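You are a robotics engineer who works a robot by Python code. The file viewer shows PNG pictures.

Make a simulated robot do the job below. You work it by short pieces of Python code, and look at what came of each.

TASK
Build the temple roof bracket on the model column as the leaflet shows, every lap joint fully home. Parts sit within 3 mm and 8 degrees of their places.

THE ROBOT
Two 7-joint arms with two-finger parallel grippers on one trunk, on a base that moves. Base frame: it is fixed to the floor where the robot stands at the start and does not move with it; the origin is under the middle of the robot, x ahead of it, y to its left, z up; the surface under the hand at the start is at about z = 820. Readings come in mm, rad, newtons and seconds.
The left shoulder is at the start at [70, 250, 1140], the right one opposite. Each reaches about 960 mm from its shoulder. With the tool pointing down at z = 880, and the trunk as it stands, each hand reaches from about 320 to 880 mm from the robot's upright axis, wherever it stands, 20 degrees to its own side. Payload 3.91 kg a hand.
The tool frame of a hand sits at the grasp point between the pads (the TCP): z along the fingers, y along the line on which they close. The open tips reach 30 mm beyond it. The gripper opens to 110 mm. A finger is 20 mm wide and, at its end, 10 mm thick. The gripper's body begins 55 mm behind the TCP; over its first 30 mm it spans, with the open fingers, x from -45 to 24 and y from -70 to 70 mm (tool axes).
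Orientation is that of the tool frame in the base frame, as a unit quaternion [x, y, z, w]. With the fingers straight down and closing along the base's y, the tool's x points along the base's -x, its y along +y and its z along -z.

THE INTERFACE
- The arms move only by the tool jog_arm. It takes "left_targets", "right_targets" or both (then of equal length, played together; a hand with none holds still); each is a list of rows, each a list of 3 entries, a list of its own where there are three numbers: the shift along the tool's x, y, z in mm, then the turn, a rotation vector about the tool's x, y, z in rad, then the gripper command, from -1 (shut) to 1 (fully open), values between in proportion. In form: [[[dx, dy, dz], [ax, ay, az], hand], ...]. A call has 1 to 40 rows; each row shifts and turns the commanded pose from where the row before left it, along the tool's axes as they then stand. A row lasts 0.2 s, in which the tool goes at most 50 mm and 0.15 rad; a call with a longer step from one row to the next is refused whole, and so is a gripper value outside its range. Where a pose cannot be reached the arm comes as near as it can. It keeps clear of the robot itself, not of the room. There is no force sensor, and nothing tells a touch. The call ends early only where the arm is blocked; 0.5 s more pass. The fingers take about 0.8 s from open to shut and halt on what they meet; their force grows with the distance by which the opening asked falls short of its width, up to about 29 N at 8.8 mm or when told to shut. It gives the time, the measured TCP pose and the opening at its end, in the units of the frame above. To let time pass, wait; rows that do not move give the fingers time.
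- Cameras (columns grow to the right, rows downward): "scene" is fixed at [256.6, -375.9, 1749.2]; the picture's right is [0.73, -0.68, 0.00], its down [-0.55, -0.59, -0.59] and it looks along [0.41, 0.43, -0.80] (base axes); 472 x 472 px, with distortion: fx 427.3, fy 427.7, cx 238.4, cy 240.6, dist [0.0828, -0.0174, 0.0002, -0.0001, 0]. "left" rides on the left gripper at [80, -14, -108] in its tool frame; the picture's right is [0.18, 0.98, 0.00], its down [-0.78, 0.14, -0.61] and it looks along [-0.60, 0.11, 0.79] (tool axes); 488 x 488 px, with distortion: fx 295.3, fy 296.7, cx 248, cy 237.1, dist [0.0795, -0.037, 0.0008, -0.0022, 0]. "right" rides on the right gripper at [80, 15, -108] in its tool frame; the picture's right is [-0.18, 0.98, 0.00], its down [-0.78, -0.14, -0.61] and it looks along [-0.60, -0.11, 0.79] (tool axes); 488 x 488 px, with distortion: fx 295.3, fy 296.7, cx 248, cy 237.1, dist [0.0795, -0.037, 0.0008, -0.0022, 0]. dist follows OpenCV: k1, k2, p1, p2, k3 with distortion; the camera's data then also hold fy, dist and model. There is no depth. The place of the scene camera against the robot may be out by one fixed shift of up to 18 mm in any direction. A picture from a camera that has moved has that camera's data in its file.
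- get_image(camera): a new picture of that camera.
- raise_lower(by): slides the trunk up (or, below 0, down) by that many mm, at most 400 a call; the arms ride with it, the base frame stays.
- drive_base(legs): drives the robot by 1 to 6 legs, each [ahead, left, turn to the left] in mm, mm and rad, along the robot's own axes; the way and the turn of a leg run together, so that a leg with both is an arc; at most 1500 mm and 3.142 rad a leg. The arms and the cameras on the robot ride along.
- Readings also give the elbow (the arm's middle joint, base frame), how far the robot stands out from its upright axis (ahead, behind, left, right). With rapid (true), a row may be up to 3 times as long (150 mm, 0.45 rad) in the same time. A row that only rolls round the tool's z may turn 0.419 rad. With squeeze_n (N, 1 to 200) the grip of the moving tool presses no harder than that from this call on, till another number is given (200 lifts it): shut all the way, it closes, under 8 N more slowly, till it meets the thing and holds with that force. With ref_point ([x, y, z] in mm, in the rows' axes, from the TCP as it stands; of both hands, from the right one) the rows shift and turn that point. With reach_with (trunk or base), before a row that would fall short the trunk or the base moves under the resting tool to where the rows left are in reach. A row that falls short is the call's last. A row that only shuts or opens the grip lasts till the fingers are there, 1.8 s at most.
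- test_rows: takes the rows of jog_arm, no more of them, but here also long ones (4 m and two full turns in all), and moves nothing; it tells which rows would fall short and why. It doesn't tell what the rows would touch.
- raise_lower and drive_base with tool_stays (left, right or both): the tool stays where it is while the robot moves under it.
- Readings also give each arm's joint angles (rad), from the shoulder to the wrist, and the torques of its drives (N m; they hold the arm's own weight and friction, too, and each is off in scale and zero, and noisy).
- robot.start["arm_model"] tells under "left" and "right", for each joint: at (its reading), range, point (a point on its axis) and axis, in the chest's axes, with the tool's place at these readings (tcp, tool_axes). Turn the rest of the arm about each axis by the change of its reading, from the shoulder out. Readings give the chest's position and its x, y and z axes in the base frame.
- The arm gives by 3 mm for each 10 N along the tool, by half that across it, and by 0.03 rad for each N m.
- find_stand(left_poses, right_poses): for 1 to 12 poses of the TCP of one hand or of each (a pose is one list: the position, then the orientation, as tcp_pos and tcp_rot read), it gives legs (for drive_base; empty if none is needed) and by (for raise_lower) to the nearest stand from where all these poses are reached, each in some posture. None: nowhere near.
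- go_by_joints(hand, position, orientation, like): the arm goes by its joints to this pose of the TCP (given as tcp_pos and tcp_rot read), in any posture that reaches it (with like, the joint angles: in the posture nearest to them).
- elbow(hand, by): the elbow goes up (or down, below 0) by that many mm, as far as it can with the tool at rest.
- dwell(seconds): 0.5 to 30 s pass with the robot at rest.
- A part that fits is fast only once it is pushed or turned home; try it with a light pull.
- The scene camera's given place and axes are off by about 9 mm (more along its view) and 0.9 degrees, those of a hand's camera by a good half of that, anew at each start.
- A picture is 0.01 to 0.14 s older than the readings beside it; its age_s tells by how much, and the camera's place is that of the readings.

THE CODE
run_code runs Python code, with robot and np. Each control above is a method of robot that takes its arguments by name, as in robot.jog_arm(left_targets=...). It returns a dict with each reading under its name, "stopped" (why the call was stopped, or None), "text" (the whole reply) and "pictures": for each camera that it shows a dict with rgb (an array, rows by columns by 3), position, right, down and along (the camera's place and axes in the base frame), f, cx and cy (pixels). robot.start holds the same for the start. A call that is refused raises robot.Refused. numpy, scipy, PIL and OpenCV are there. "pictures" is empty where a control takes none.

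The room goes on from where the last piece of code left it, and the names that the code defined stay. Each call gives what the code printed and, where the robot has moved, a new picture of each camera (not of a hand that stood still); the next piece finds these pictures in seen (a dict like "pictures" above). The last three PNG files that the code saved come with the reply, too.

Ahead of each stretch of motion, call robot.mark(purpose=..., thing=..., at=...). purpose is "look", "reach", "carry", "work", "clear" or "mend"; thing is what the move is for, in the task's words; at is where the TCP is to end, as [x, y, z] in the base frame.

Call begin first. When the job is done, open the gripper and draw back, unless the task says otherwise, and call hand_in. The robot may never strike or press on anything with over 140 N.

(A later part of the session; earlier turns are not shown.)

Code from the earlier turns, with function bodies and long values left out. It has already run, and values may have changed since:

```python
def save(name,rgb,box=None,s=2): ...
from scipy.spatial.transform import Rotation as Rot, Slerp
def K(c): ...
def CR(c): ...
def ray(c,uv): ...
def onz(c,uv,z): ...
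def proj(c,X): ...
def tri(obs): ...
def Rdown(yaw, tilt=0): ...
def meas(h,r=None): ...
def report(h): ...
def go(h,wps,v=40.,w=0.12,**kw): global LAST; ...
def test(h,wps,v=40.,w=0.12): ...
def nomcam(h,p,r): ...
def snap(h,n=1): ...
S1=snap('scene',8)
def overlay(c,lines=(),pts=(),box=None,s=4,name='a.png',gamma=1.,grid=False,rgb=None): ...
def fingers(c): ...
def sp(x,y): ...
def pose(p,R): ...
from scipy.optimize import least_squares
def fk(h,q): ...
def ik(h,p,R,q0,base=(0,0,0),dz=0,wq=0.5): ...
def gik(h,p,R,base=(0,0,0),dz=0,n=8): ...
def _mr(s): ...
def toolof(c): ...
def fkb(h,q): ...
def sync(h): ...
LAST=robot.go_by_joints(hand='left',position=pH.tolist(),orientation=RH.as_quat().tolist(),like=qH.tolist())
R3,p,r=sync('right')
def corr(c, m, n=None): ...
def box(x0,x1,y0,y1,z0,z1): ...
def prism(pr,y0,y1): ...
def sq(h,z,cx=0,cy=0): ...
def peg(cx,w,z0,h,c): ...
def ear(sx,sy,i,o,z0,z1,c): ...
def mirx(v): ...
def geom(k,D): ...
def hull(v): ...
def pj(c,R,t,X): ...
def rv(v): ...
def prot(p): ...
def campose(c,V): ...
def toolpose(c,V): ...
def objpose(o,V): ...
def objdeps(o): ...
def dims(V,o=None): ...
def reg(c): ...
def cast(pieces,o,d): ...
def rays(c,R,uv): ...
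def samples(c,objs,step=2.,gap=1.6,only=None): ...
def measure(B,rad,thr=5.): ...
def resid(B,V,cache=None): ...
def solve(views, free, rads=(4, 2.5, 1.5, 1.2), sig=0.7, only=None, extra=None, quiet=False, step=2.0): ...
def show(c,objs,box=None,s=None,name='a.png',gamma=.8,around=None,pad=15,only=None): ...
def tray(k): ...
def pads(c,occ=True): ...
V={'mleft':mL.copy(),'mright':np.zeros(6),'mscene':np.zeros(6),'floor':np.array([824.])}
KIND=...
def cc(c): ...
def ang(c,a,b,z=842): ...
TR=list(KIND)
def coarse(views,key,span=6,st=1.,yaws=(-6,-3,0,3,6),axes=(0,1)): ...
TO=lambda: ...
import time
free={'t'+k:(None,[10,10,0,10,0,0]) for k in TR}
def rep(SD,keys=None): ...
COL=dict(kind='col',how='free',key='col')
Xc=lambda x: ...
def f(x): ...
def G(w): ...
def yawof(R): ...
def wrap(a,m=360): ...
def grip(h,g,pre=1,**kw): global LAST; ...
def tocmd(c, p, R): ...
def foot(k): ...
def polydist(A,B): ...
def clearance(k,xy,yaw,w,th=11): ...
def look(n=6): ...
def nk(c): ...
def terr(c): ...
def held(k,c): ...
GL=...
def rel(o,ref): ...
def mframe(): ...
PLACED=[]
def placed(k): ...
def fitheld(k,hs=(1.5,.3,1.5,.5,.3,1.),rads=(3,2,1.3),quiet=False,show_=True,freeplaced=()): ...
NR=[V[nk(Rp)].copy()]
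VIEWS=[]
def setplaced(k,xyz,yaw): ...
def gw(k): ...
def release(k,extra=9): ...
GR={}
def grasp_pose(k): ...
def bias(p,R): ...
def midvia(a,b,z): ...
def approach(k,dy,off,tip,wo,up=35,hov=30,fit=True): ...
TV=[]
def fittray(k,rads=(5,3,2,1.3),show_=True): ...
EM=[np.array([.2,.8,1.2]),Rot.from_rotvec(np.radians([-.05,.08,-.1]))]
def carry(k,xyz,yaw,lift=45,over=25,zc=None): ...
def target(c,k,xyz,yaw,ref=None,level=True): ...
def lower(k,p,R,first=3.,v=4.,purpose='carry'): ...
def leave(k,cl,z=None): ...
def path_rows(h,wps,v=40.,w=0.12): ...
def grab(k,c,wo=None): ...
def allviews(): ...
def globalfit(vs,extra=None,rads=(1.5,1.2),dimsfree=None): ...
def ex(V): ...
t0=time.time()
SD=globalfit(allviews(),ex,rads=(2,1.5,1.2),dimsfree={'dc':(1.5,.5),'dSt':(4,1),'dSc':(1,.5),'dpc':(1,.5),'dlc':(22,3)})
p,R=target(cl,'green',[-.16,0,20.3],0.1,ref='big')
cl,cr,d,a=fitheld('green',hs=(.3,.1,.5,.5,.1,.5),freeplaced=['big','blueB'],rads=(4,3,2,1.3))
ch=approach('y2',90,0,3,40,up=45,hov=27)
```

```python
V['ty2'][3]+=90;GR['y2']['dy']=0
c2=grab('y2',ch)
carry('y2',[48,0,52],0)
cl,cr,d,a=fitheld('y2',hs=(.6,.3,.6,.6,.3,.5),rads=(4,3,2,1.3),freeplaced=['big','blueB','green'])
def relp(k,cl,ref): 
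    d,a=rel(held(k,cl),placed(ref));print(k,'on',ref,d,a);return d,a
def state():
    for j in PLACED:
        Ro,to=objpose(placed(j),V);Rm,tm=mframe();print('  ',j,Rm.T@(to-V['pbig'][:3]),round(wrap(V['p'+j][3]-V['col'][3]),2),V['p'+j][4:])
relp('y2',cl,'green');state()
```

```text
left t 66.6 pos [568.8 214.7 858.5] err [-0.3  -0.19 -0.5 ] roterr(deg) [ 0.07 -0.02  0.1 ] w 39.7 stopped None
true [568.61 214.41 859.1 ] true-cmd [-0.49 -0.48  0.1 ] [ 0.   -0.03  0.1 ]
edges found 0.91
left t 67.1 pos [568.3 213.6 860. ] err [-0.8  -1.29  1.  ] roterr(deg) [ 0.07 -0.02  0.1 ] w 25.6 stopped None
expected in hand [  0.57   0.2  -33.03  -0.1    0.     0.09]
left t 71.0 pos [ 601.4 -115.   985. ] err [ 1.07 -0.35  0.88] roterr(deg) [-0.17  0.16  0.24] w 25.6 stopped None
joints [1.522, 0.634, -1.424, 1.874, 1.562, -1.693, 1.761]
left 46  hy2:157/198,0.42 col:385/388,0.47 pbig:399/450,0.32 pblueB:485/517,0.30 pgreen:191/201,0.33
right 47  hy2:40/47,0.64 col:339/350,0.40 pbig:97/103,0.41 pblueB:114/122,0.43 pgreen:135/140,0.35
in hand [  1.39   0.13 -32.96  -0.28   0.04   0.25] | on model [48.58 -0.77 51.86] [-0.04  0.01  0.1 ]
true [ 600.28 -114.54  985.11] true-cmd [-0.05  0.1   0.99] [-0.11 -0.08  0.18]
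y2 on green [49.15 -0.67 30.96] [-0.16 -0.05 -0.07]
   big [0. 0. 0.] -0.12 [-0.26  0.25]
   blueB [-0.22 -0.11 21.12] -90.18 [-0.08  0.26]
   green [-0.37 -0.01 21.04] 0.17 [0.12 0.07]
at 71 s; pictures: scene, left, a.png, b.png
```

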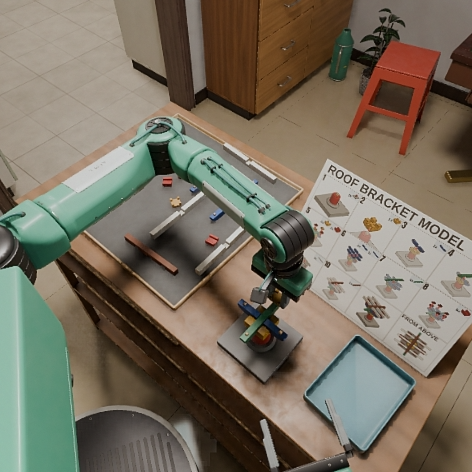

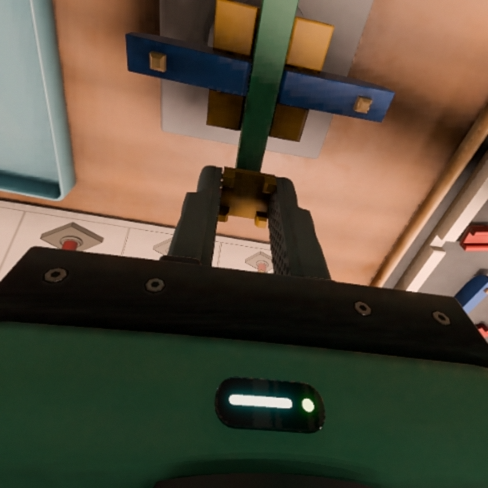

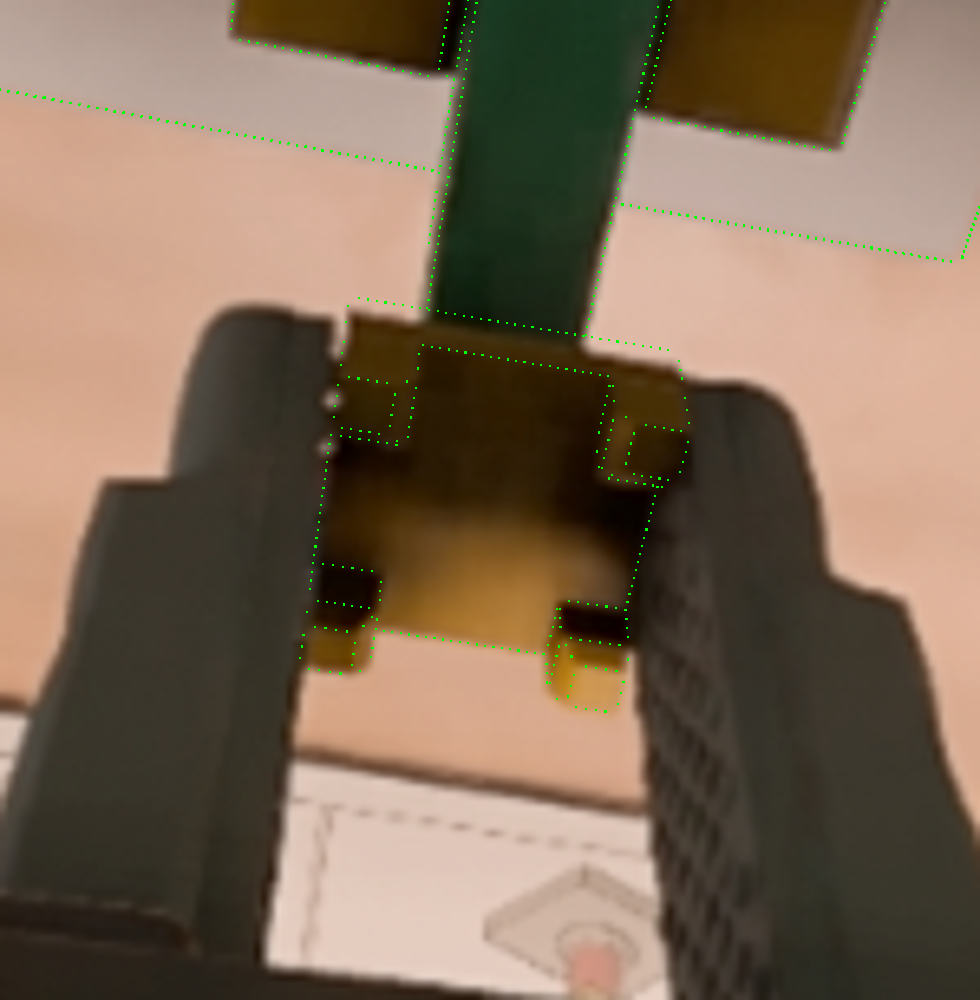

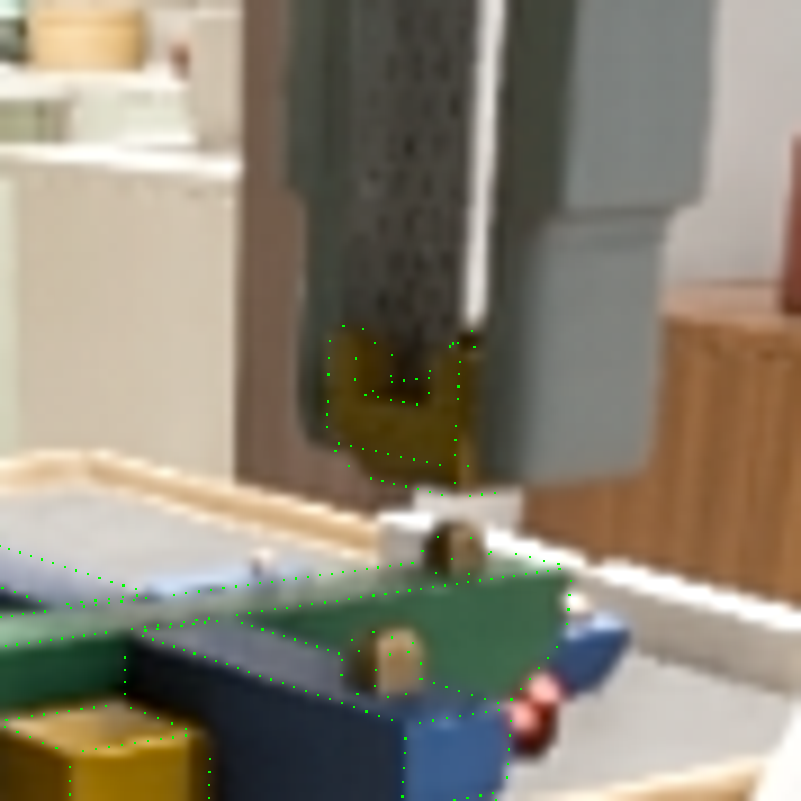

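```python
V['dSt'][0]=6;V['dSb'][0]=18
vl,vr=VIEWS[-1]
fr={nk(cl):(cl['n0'],[1.2,1.2,1.2,2,2,2]),nk(cr):(None,[.7,.7,.7,1,1,1]),'hy2':([.57,.2,-33.03,-.1,0,.09],[.6,.3,.4,.6,.3,.3]),'dSt':(6,1.5),'dSb':(18,2)}
SD=solve([vl,vr],fr,rads=(2.5,1.5,1.2));rep(SD);relp('y2',cl,'green')
show(cl,vl[1],name='a.png',around=['hy2'],pad=25,gamma=.55);show(cr,vr[1],name='b.png',around=['hy2'],pad=25,gamma=.55)
```

```text
left 46  hy2:169/196,0.28 col:385/388,0.47 pbig:394/450,0.31 pblueB:483/517,0.28 pgreen:187/206,0.30
right 47  hy2:37/47,0.33 col:330/350,0.35 pbig:97/103,0.34 pblueB:111/123,0.35 pgreen:132/140,0.34
St=6.34(0.26) Sb=18.52(1.29)
n46 [-0.4  -1.49 -0.19 -0.33 -0.38  0.94] [0.08 0.07 0.12 1.35 1.5  0.51]
n47 [-0.92  0.21 -0.52 -1.39  1.08  0.16] [0.23 0.31 0.2  0.85 0.81 0.9 ]
hy2 [  1.4    0.15 -32.99  -0.35   0.05   0.16] [0.18 0.11 0.26 0.28 0.28 0.27]
y2 on green [49.17 -0.65 30.93] [-0.15 -0.14 -0.14]
at 71 s; pictures: a.png, b.png
```

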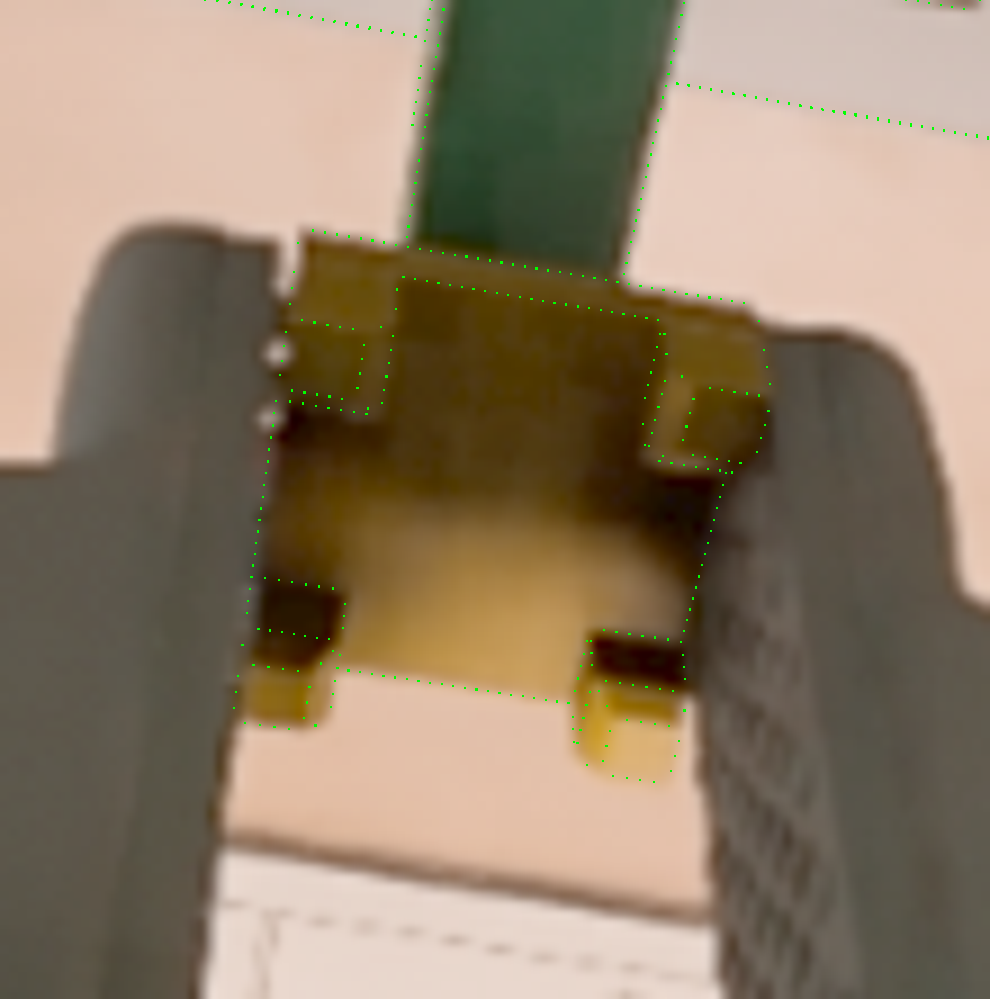

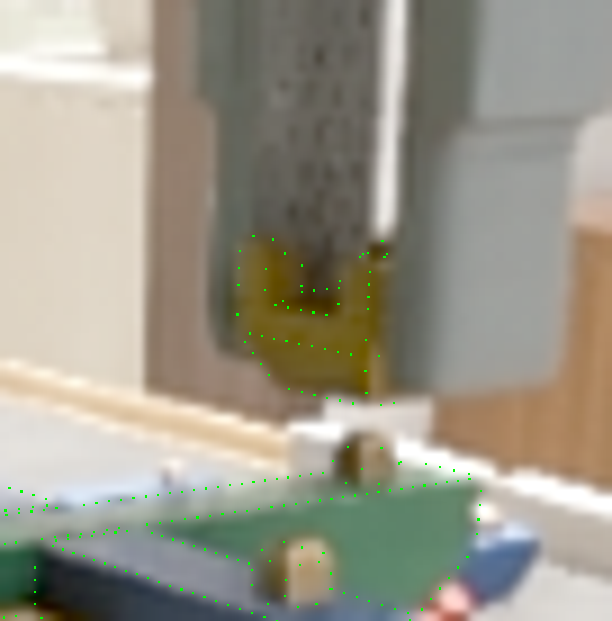

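```python
def offs(k,cl,ref):
    pr=V['p'+ref];n=round(wrap(pr[3]-V['col'][3])/90);Rm=rv([0,0,np.radians(pr[3]-90*n)]);Ro,to=objpose(held(k,cl),V)
    M=Rm.T@Ro;return Rm.T@(to-pr[:3]),np.degrees(np.arctan2(M[1,0],M[0,0]))
def seat_block(k,cl,ref,xy,yaw,fp):
    p,R=target(cl,k,[xy[0],xy[1],26.9],yaw,ref=ref);lower(k,p,R,first=2.5,v=3)
    cl,cr,d,a=fitheld(k,hs=(.15,.1,.15,.2,.1,.2),freeplaced=fp,quiet=True,show_=False);d,y=offs(k,cl,ref);print('above peg',d,y)
    assert np.hypot(*(d[:2]-xy))<1.3
    e=d[:2]-xy;p,R=target(cl,k,[xy[0]+.25*e[0],xy[1]+.25*e[1],20.3],yaw,ref=ref);lower(k,p,R,first=.6,v=2.5)
    cl,cr,d,a=fitheld(k,hs=(.2,.1,.3,.3,.1,.3),freeplaced=fp,quiet=True);d,y=offs(k,cl,ref);print('on peg',d,y,V['p'+ref][4:])
    return cl,d
cl,d=seat_block('y2',cl,'green',np.array([48.,0]),0,['big','blueB','green']);state()
```

```text
left t 71.9 pos [ 599.3 -113.7  978.8] err [ 0.19  0.38 -1.34] roterr(deg) [-0.22  0.08  0.1 ] w 25.6 stopped None
in hand [  1.41   0.15 -32.99  -0.37   0.06   0.17] | on model [46.9   0.03 47.18] [0.04 0.04 0.02]
true [ 598.58 -113.96  980.46] true-cmd [-0.54  0.13  0.32] [-0.12 -0.05  0.05]
above peg [47.57  0.06 26.22] -0.16545553778619443
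left t 73.2 pos [ 599.  -113.5  972.7] err [-0.41  0.6  -1.52] roterr(deg) [0.02 0.02 0.4 ] w 25.6 stopped None
in hand [  1.42   0.16 -33.03  -0.41   0.06   0.2 ] | on model [47.53  0.11 41.51] [0.06 0.1  0.43]
true [ 599.2  -113.85  974.83] true-cmd [-0.21  0.25  0.61] [-0.09  0.02  0.33]
on peg [47.92  0.06 20.51] 0.1607185666247332 [0.27 0.08]
   big [0. 0. 0.] -0.11 [-0.31  0.35]
   blueB [-0.21 -0.07 21.07] -90.19 [-0.12  0.42]
   green [-0.07  0.03 21.07] 0.27 [0.27 0.08]
at 73 s; pictures: scene, left, a.png, b.png
```

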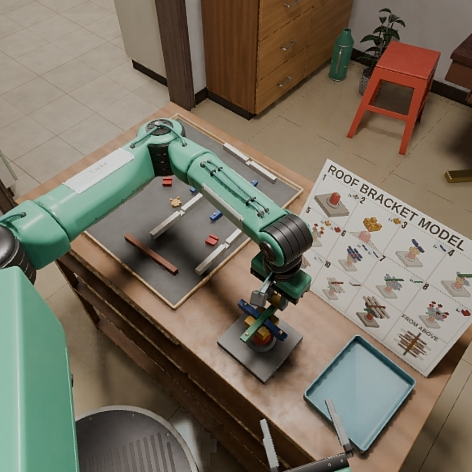

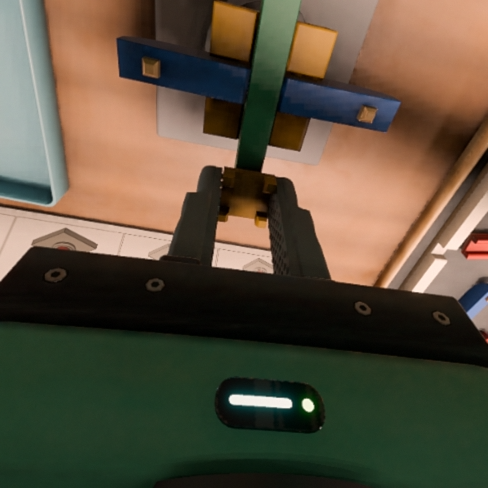

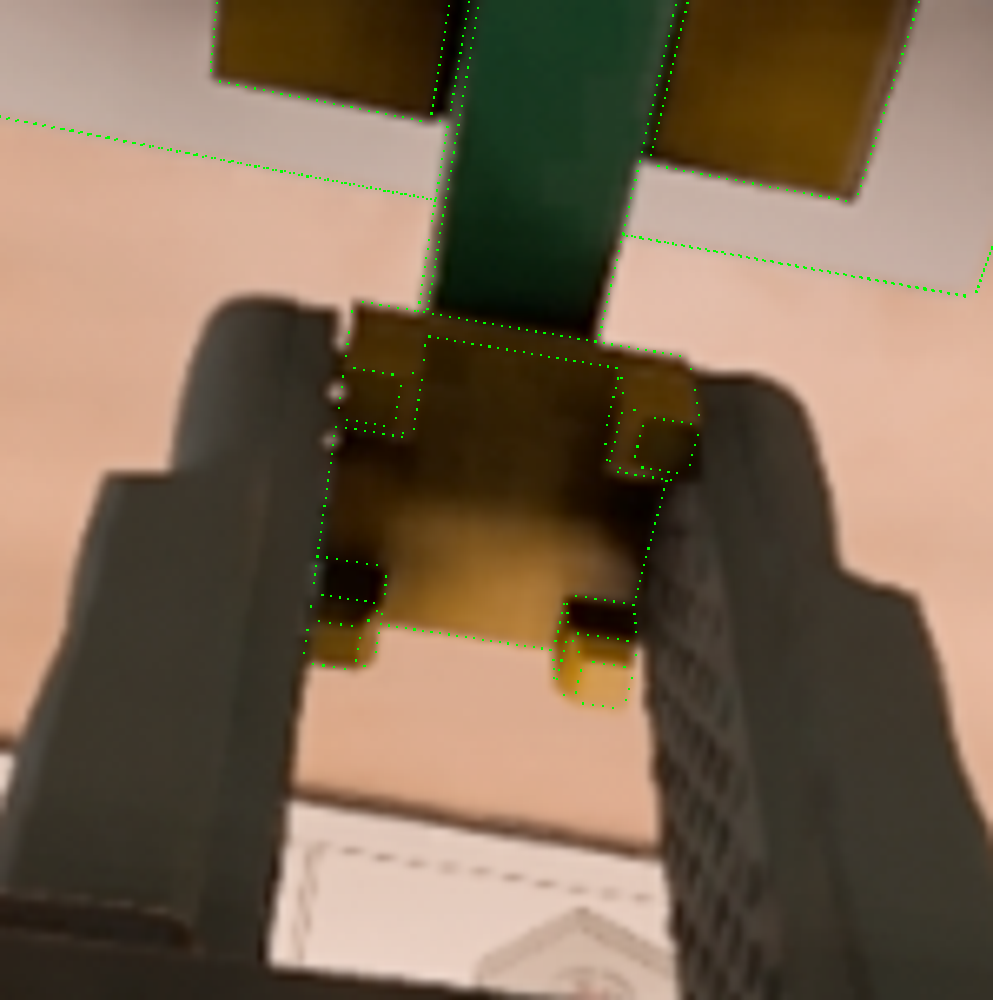

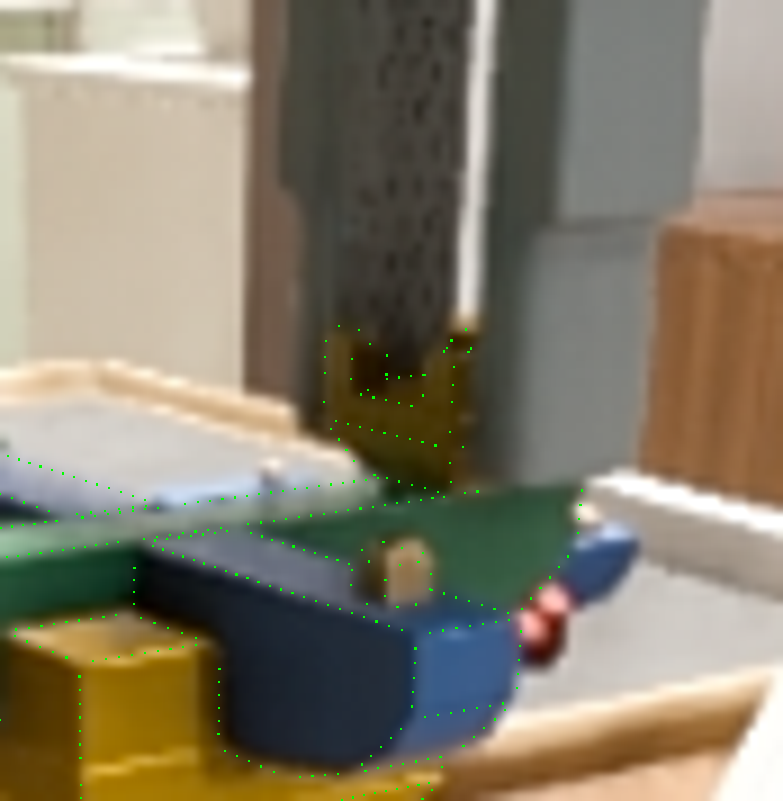

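```python
ZN={'big':0,'blueB':21.05,'green':21.05}
def leave(k,cl,z):
    Ro,to=objpose(held(k,cl),V);V['p'+k]=np.r_[to,np.degrees(np.arctan2(Ro[1,0],Ro[0,0])),0,0];ZN[k]=z;V['p'+k][2]=V['col'][2]+z
    if k not in PLACED: PLACED.append(k)
def pprior(j):
    m=V['p'+j].copy();m[2]=V['col'][2]+ZN[j];m[4:]=0;return (m,[.3,.3,.2,.5,.2,.2])
def fitheld(k,hs=(1.5,.3,1.5,.5,.3,1.),rads=(3,2,1.3),quiet=False,show_=True,freeplaced=None):
    cl=look();cr=reg(snap('right',8));V[nk(cr)]=NR[0].copy()
    st=[COL]+[placed(j) for j in PLACED]
    vl=(cl,[held(k,cl)]+st+[pads(cl)]);vr=(cr,[held(k,cl)]+st+[pads(cl)])
    # the right camera stands still: start from where it was, not from its noisy reading
    if NR[1:]:
        Rq,tq=NR[1];s=least_squares(lambda n:(lambda a:np.r_[a[1]-tq,1000*Rot.from_matrix(a[0]@Rq.T).as_rotvec()])(campose(cr,{**V,nk(cr):n})),NR[0]);V[nk(cr)]=s.x
    fr={nk(cl):(cl['n0'],[1.2,1.2,1.2,2,2,2]),nk(cr):(None,[.5,.5,.5,1,1,1]),'h'+k:(None,hs)}
    for j in PLACED: fr['p'+j]=pprior(j)
    SD=solve([vl,vr],fr,rads=rads,quiet=quiet);NR[:]=[V[nk(cr)].copy(),campose(cr,V)]
    d,a=rel(held(k,cl),COL);print('in hand',V['h'+k],'| on model',d,a);terr(cl)
    VIEWS.append((vl,vr))
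    if show_:
        show(cl,vl[1],name='a.png',box=(60,0,440,280),gamma=.6);show(cr,vr[1],name='b.png',box=(160,60,345,190),gamma=.7)
    return cl,cr,d,a
_app=approach
def approach(k,dy,off,tip,wo,**kw):
    V['t'+k][3]+=dy;return _app(k,0,off,tip,wo,**kw)
EM[0]=np.array([0,.3,.9]);EM[1]=Rot.from_rotvec(np.radians([-.05,0,.05]))
def bias(p,R): return np.array(p)-[-.5,.3,.2],Rot.from_rotvec(np.radians([0,-.05,-.1]))*R
leave('y2',cl,41.05);release('y2',10)
ch=approach('y1',90,0,3,37,up=40,hov=27)
```

```text
left t 73.8 pos [ 599.  -113.7  972.8] err [-0.41  0.4  -1.42] roterr(deg) [0.12 0.14 0.4 ] w 35.2 stopped None
finger clearance [(np.float64(8.2), 'whiteA'), (np.float64(32.1), 'whiteA')] yaw 66.3
left t 78.0 pos [667.7 340.9 884.1] err [-0.17  1.76 -1.78] roterr(deg) [-0.19 -0.08 -0.  ] w 36.8 stopped None
left 52  tblueC:221/227,0.29 twhiteA:502/527,0.15 ty1:144/153,0.36 tr6:22/51,0.81
true [667.38 339.94 884.26] true-cmd [-0.49  0.8  -1.62] [-0.05 -0.06  0.04]
y1 [667.56 339.32  66.02] moved [ 0.19 -0.12 -0.26]
at 78 s; pictures: scene, left, a.png
```

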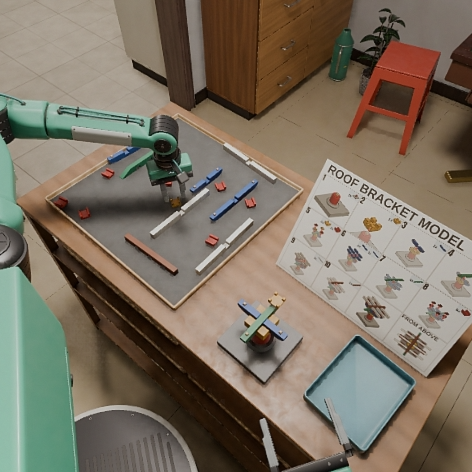

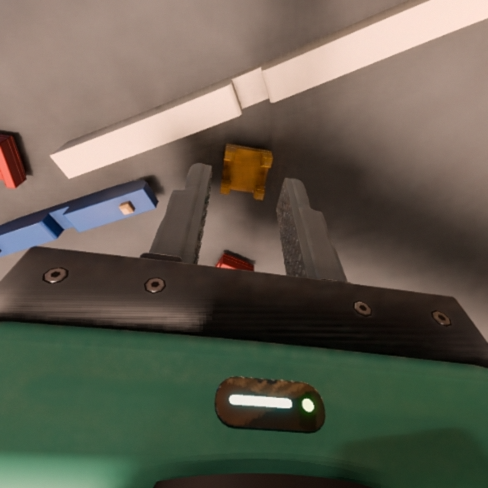

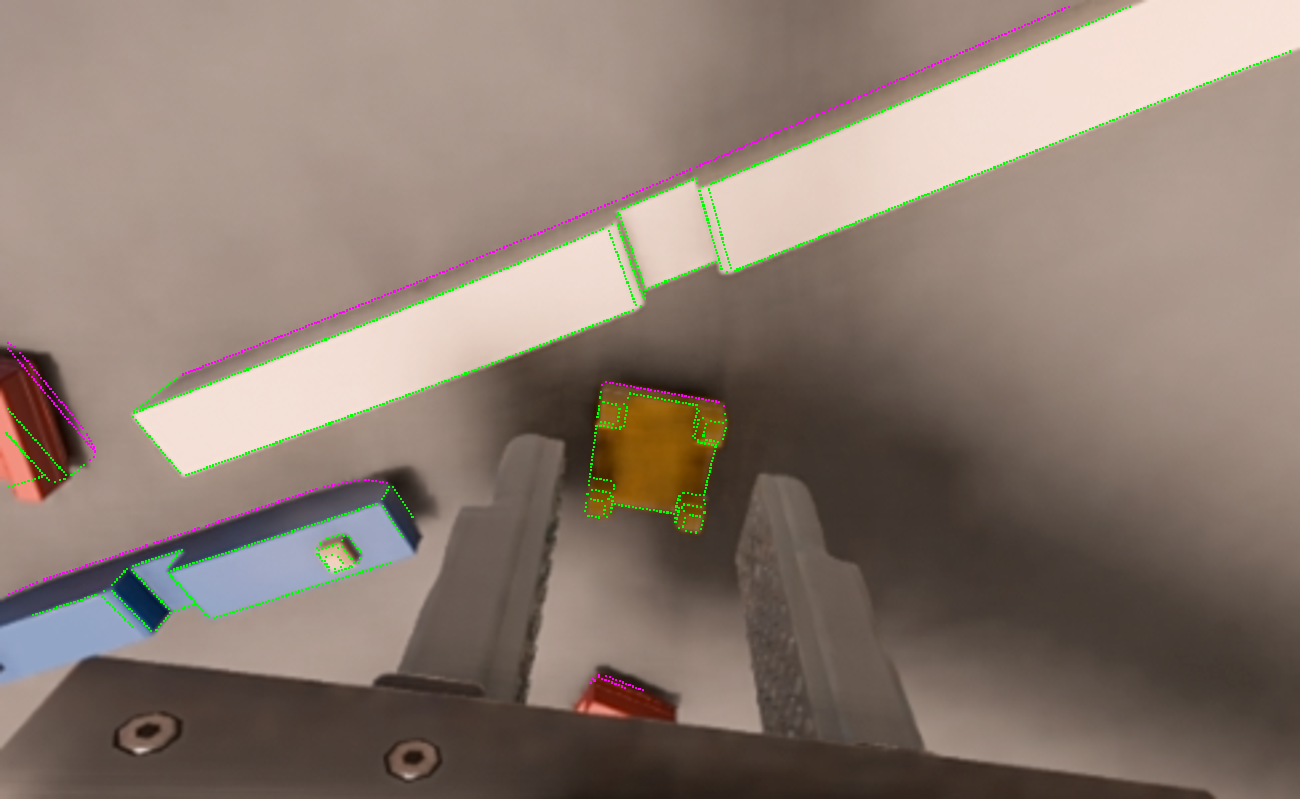

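```python
GR['y1']['tip']=3.3
c2=grab('y1',ch)
carry('y1',[-48.3,0,52],0)
cl,cr,d,a=fitheld('y1',hs=(.7,.3,.5,.6,.3,.3),rads=(4,3,2,1.3));print(offs('y1',cl,'green'));state()
```

```text
left t 79.2 pos [666.9 337.6 860.6] err [-1.15 -0.92 -0.39] roterr(deg) [-0.14 -0.13  0.19] w 36.8 stopped None
true [667.48 338.29 859.3 ] true-cmd [-0.57 -0.23 -1.7 ] [-0.13 -0.13  0.23]
edges found 0.92
left t 79.8 pos [665.9 337.2 860.8] err [-2.15 -1.32 -0.19] roterr(deg) [-0.14 -0.13  0.19] w 25.5 stopped None
expected in hand [  1.     0.2  -33.22  -0.1    0.    -0.05]
left t 84.3 pos [ 505.8 -124.   984.2] err [ 1.45 -0.36 -0.41] roterr(deg) [0.06 0.07 0.27] w 25.5 stopped None
joints [1.532, 0.565, -1.426, 2.075, 1.602, -1.695, 2.032]
left 54  hy1:168/196,0.30 col:430/437,0.51 pbig:51/51,0.42 pblueB:108/108,0.28 pgreen:88/89,0.32
right 55  hy1:42/49,0.53 col:344/349,0.25 pbig:95/103,0.37 pblueB:103/105,0.28 pgreen:106/116,0.36 py2:80/86,0.31
in hand [  1.07   0.13 -33.66  -0.13   0.04   0.12] | on model [-47.75  -1.09  51.27] [0.21 0.34 0.08]
true [ 505.05 -124.39  985.23] true-cmd [ 0.7  -0.75  0.61] [0.1  0.19 0.16]
(array([-47.35,  -0.64,  30.26]), np.float64(-0.17326269538304434))
   big [0. 0. 0.] -0.19 [0.01 0.03]
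   blueB [-0.26 -0.19 20.99] -90.2 [-0.05 -0.03]
   green [-0.11 -0.1  20.96] 0.26 [0.03 0.07]
   y2 [47.77  0.25 40.93] 0.32 [ 0.03 -0.01]
at 84 s; pictures: scene, left, a.png, b.png
```

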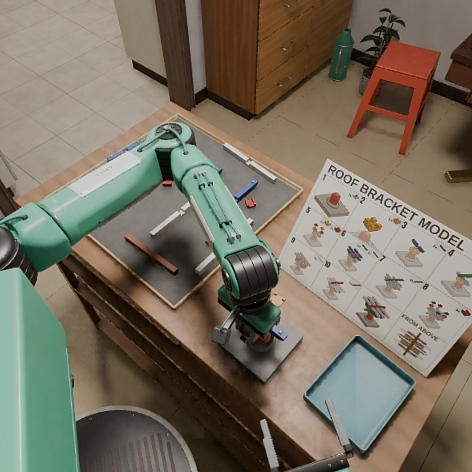

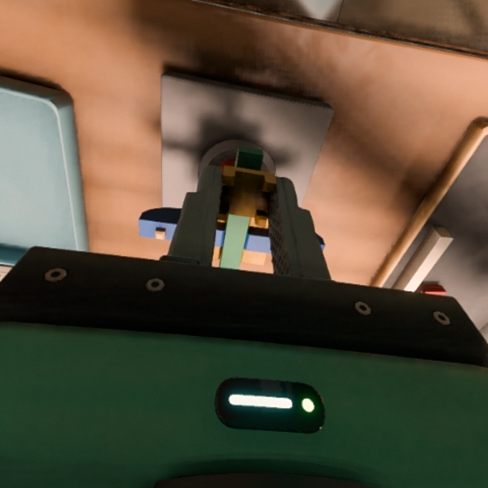

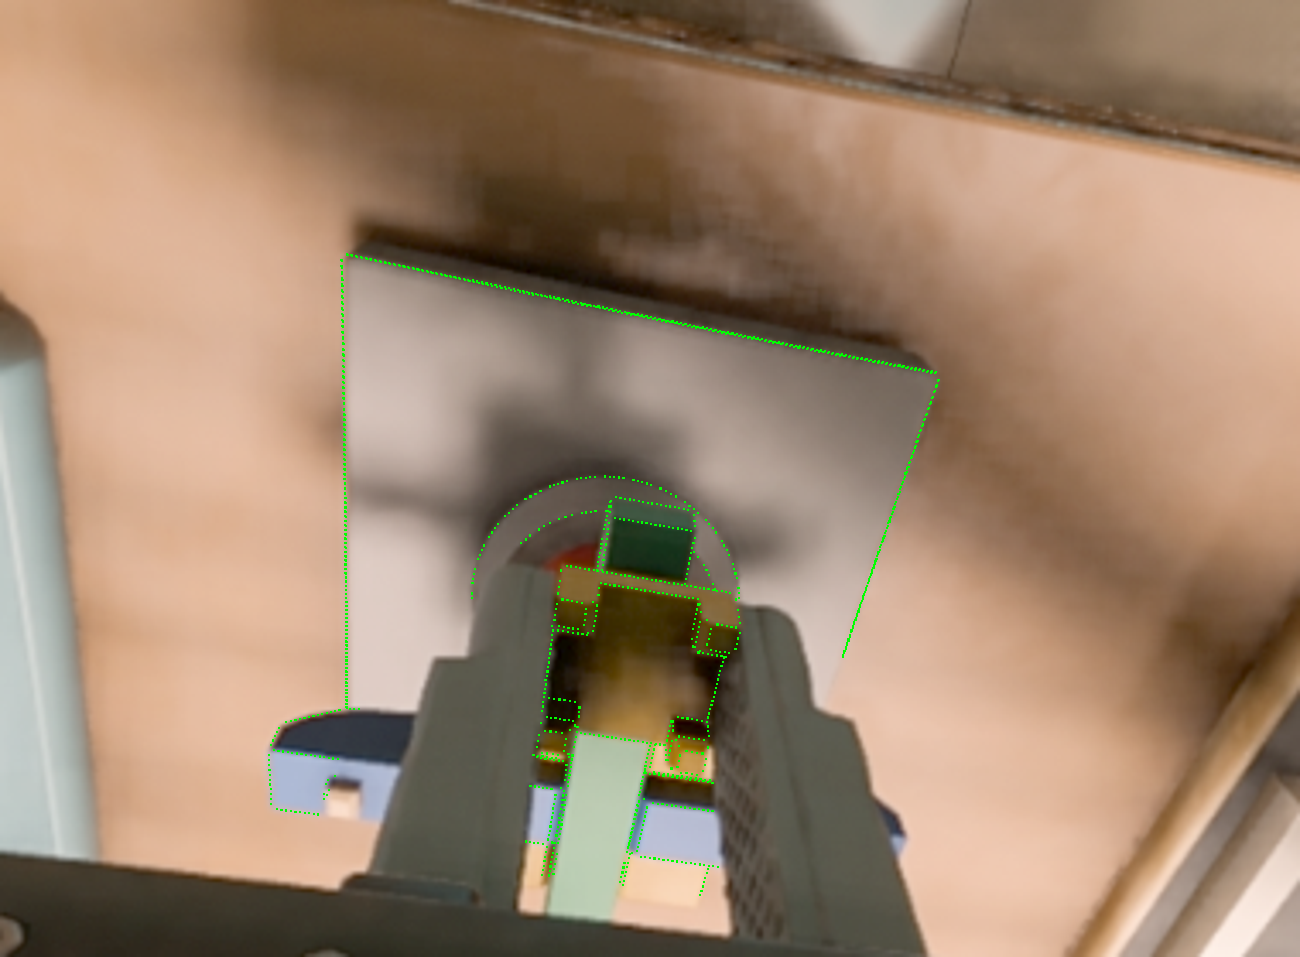

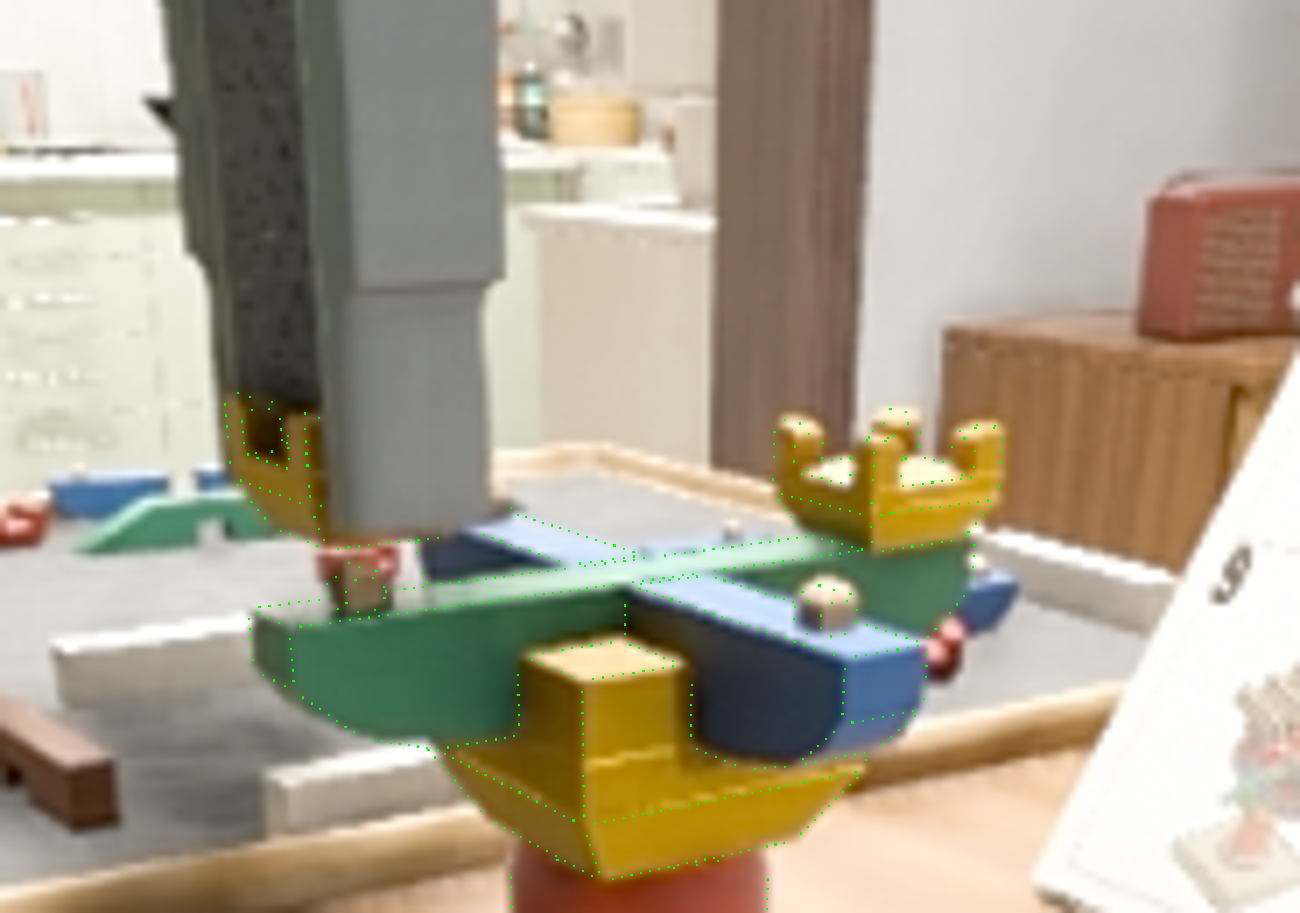

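```python
cl,d=seat_block('y1',cl,'green',np.array([-48.,0]),0,None)
assert d[2]<21.3 and max(abs(V['pgreen'][4:]))<1
leave('y1',cl,41.05);release('y1',10)
ch=approach('r7',-180,0,3.2,37,up=40,hov=27)
```

```text
left t 85.3 pos [ 504.2 -123.   980.7] err [ 0.77 -0.02 -0.55] roterr(deg) [-0.11  0.18 -0.01] w 25.5 stopped None
in hand [  1.07   0.12 -33.71  -0.15   0.05   0.16] | on model [-48.6    0.14  47.55] [-0.14  0.1   0.05]
true [ 503.89 -123.05  981.55] true-cmd [ 0.45 -0.06  0.3 ] [-0.08  0.23 -0.02]
above peg [-48.23   0.65  26.55] -0.18001886681015736
left t 86.4 pos [ 504.6 -124.2  974.5] err [ 1.   -0.64 -0.5 ] roterr(deg) [0.06 0.05 0.27] w 25.5 stopped None
in hand [  1.11   0.11 -33.77  -0.17   0.06   0.19] | on model [-48.79  -0.89  41.36] [ 0.14 -0.13  0.33]
true [ 503.62 -124.28  975.42] true-cmd [ 0.02 -0.72  0.42] [0.05 0.08 0.09]
on peg [-48.4    0.08  20.36] -0.3469623949038377 [0.03 0.01]
left t 87.0 pos [ 503.1 -124.7  976.2] err [-0.5  -1.14  1.2 ] roterr(deg) [0.18 0.06 0.15] w 35.5 stopped None
finger clearance [(np.float64(7.5), 'blueL'), (np.float64(33.3), 'blueL')] yaw -116.8
left t 92.3 pos [819.6 192.6 885.7] err [-1.99 -0.78 -0.38] roterr(deg) [0.23 0.33 0.53] w 36.8 stopped None
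left 60  tblueL:556/592,0.38 twhiteB:15/17,0.95 twhiteC:70/71,0.19 tr7:154/183,0.54
true [820.13 194.42 888.69] true-cmd [-1.46  1.05  2.61] [0.28 0.29 0.58]
r7 [ 820.44  192.54 -117.39] moved [-0.65 -1.13 -0.55]
at 92 s; pictures: scene, left, b.png, a.png
```

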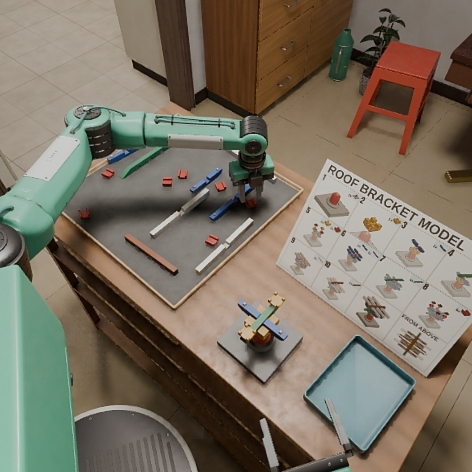

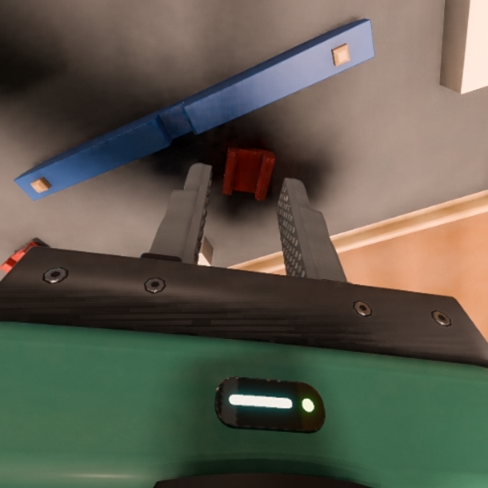

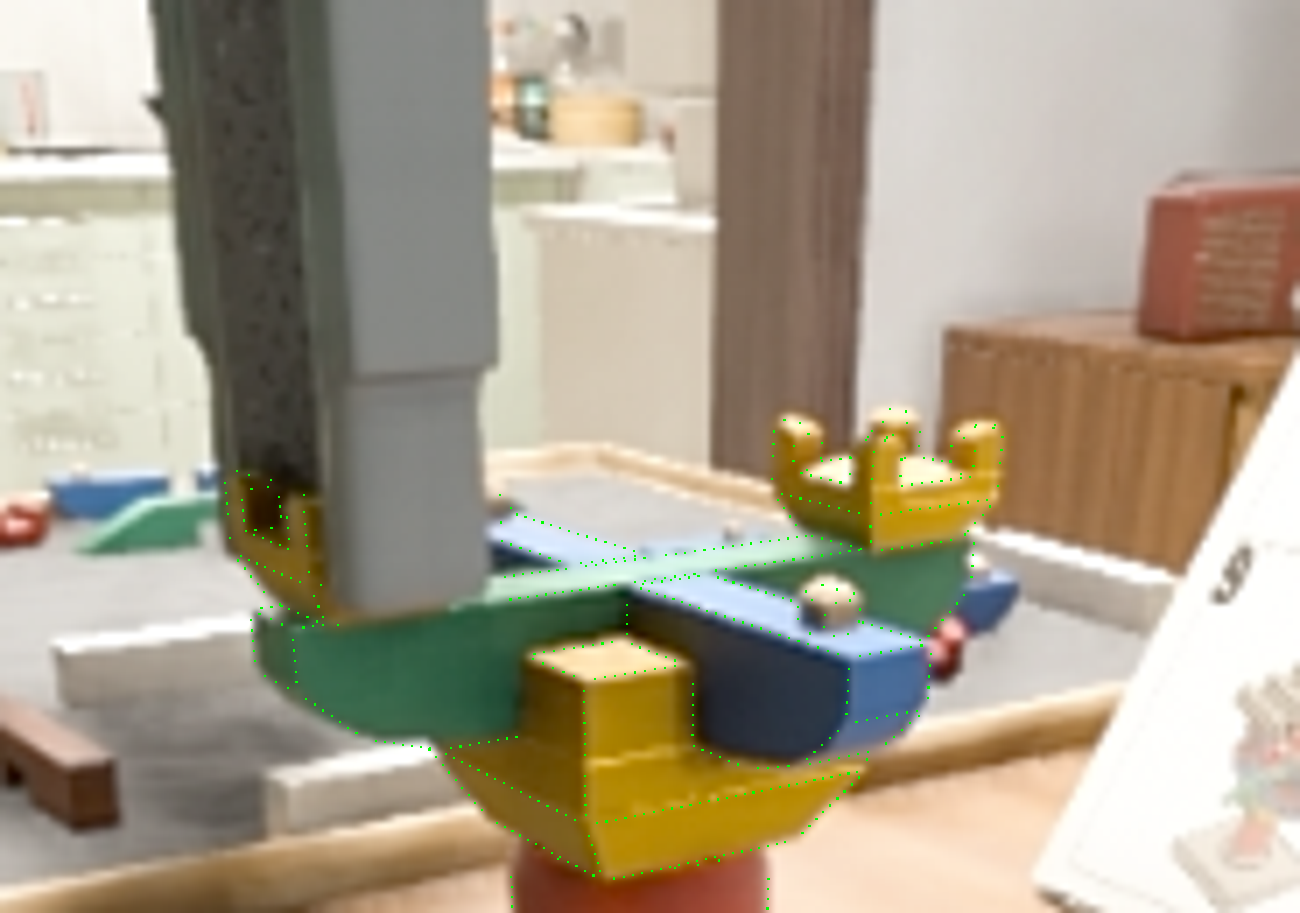

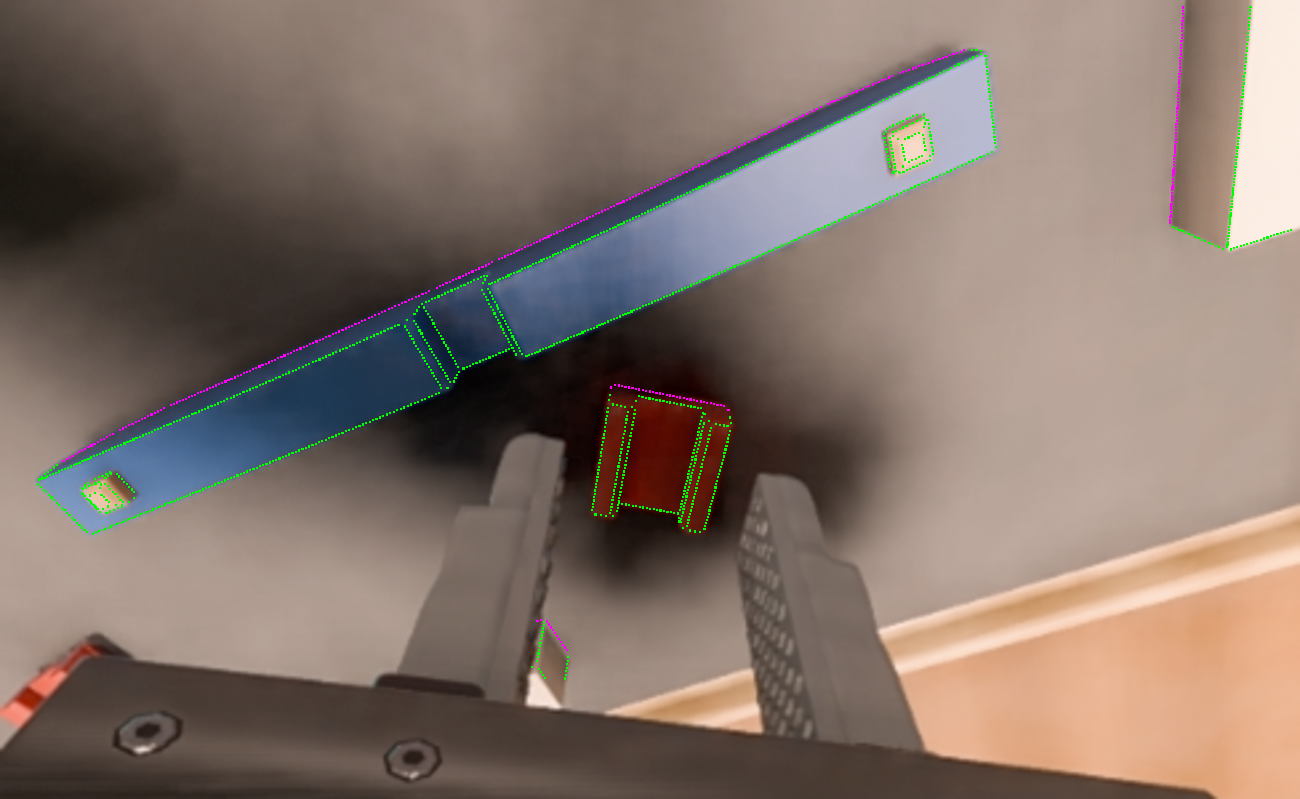

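```python
c,objs=TV[-1];print(toolof(c)[0],c['tcp'],c['cmd'][0])
print(coarse([(TV[-3][0],TV[-3][1]),(S1,TO()),(R3,TO())],'tr6',span=7,yaws=range(-36,13,4)),V['tr6'])
def ex(V): return np.array([V['pbig'][2]-V['col'][2],V['pblueB'][2]-V['pbig'][2]-V['dBf'][0],V['pgreen'][2]-V['pblueB'][2],V['dhn'][0]-V['dH'][0]/2])/.05
SD=globalfit(allviews(),ex,rads=(2,1.5,1.2),dimsfree={'dc':(1.5,.3),'dSt':(6.2,1),'dSb':(18,2),'dSc':(1.5,.3),'dpc':(1.4,.3),'dLblueL':(196,2),'daL':(84,2)});rep(SD,'mfch')
terr(c);print(V['tr7'],V['tr6']);show(c,objs)
```

```text
[820.38 195.89 885.86] [819.6 192.6 885.7] [821.59 193.38 886.08]
[  1.  -2.   0. -32.   0.   0.] [799.92 298.62   0.    61.67   0.     0.  ]
W=13.88(0.02) H=19.92(0.08) N=14.69(0.06) hn=9.93(0.06) Lwhite=215.75(0.21) Lblue=124.14(0.13) LblueL=192.52(0.40) Lgreen=123.83(0.23) Lbrown=179.49(0.30) Lbeak=219.80(0.67) a=48.22(0.05) aL=82.42(0.18) ag=48.17(0.12) pw=6.03(0.03) ph=5.73(0.06) kb=75.87(0.47) kh=2.91(0.20) Bw=52.08(0.05) Bt=12.08(0.11) Bf=21.02(0.10) Bs=14.66(0.03) Bh=33.05(0.10) Sw=26.06(0.04) Sf=10.01(0.11) Ss=14.81(0.04) Sh=16.88(0.11) he=11.53(0.19) Fo=0.73(0.07) Fx=19.48(0.06) Fz=29.27(0.21) Cp=11.62(0.29) Cph=10.91(0.36) Cr=21.67(0.07) Ct=20.21(0.16) Ch=59.36(0.13) Pw=139.92(0.14) Q1=35.85(0.08) Q2=29.88(0.08) Qh1=8.62(0.09) Qh2=15.42(0.09) Bb=36.76(0.29) Bc=1.51(0.02) c=1.58(0.04) St=5.90(0.16) Sb=18.09(0.61) Sc=1.48(0.03) pc=1.34(0.04)
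mleft [ 0.59  4.91 -0.81 -7.23  4.04  8.19] [0.1  0.15 0.22 0.65 0.61 0.54]
mscene [-7.63  6.88 -8.06  1.62 -1.47 -5.91] [2.43 3.36 2.11 2.88 2.16 1.36]
floor [826.72] [0.27]
mright [-1.94 -1.65  2.91  0.15 -2.44  2.11] [0.11 0.19 0.24 0.69 0.69 0.57]
col [ 553.45 -118.23  900.51    5.68    0.      0.  ] [0.17 0.18 0.22 0.07 0.   0.  ]
hbig [  0.07   0.15 -40.35  -0.24  -0.01   0.22] [0.13 0.06 0.22 0.05 0.09 0.1 ]
hblueB [-38.65   0.18 -34.15  -0.25  -0.08  -0.11] [0.13 0.09 0.26 0.06 0.22 0.14]
hgreen [-39.12   0.1  -34.05   0.29   0.25  -0.01] [0.17 0.09 0.25 0.07 0.22 0.15]
hy2 [  1.65   0.21 -33.02  -0.39   0.08   0.31] [0.2  0.09 0.31 0.21 0.26 0.4 ]
hy1 [  1.38   0.17 -33.84  -0.13   0.09   0.12] [0.2  0.1  0.32 0.2  0.26 0.33]
true [820.45 194.22 886.97] true-cmd [-1.14  0.85  0.89] [0.21 0.1  0.52]
[ 821.07  193.3     0.   -117.      0.      0.  ] [801.11 299.24   0.    67.01   0.     0.  ]
at 92 s; pictures: a.png
```

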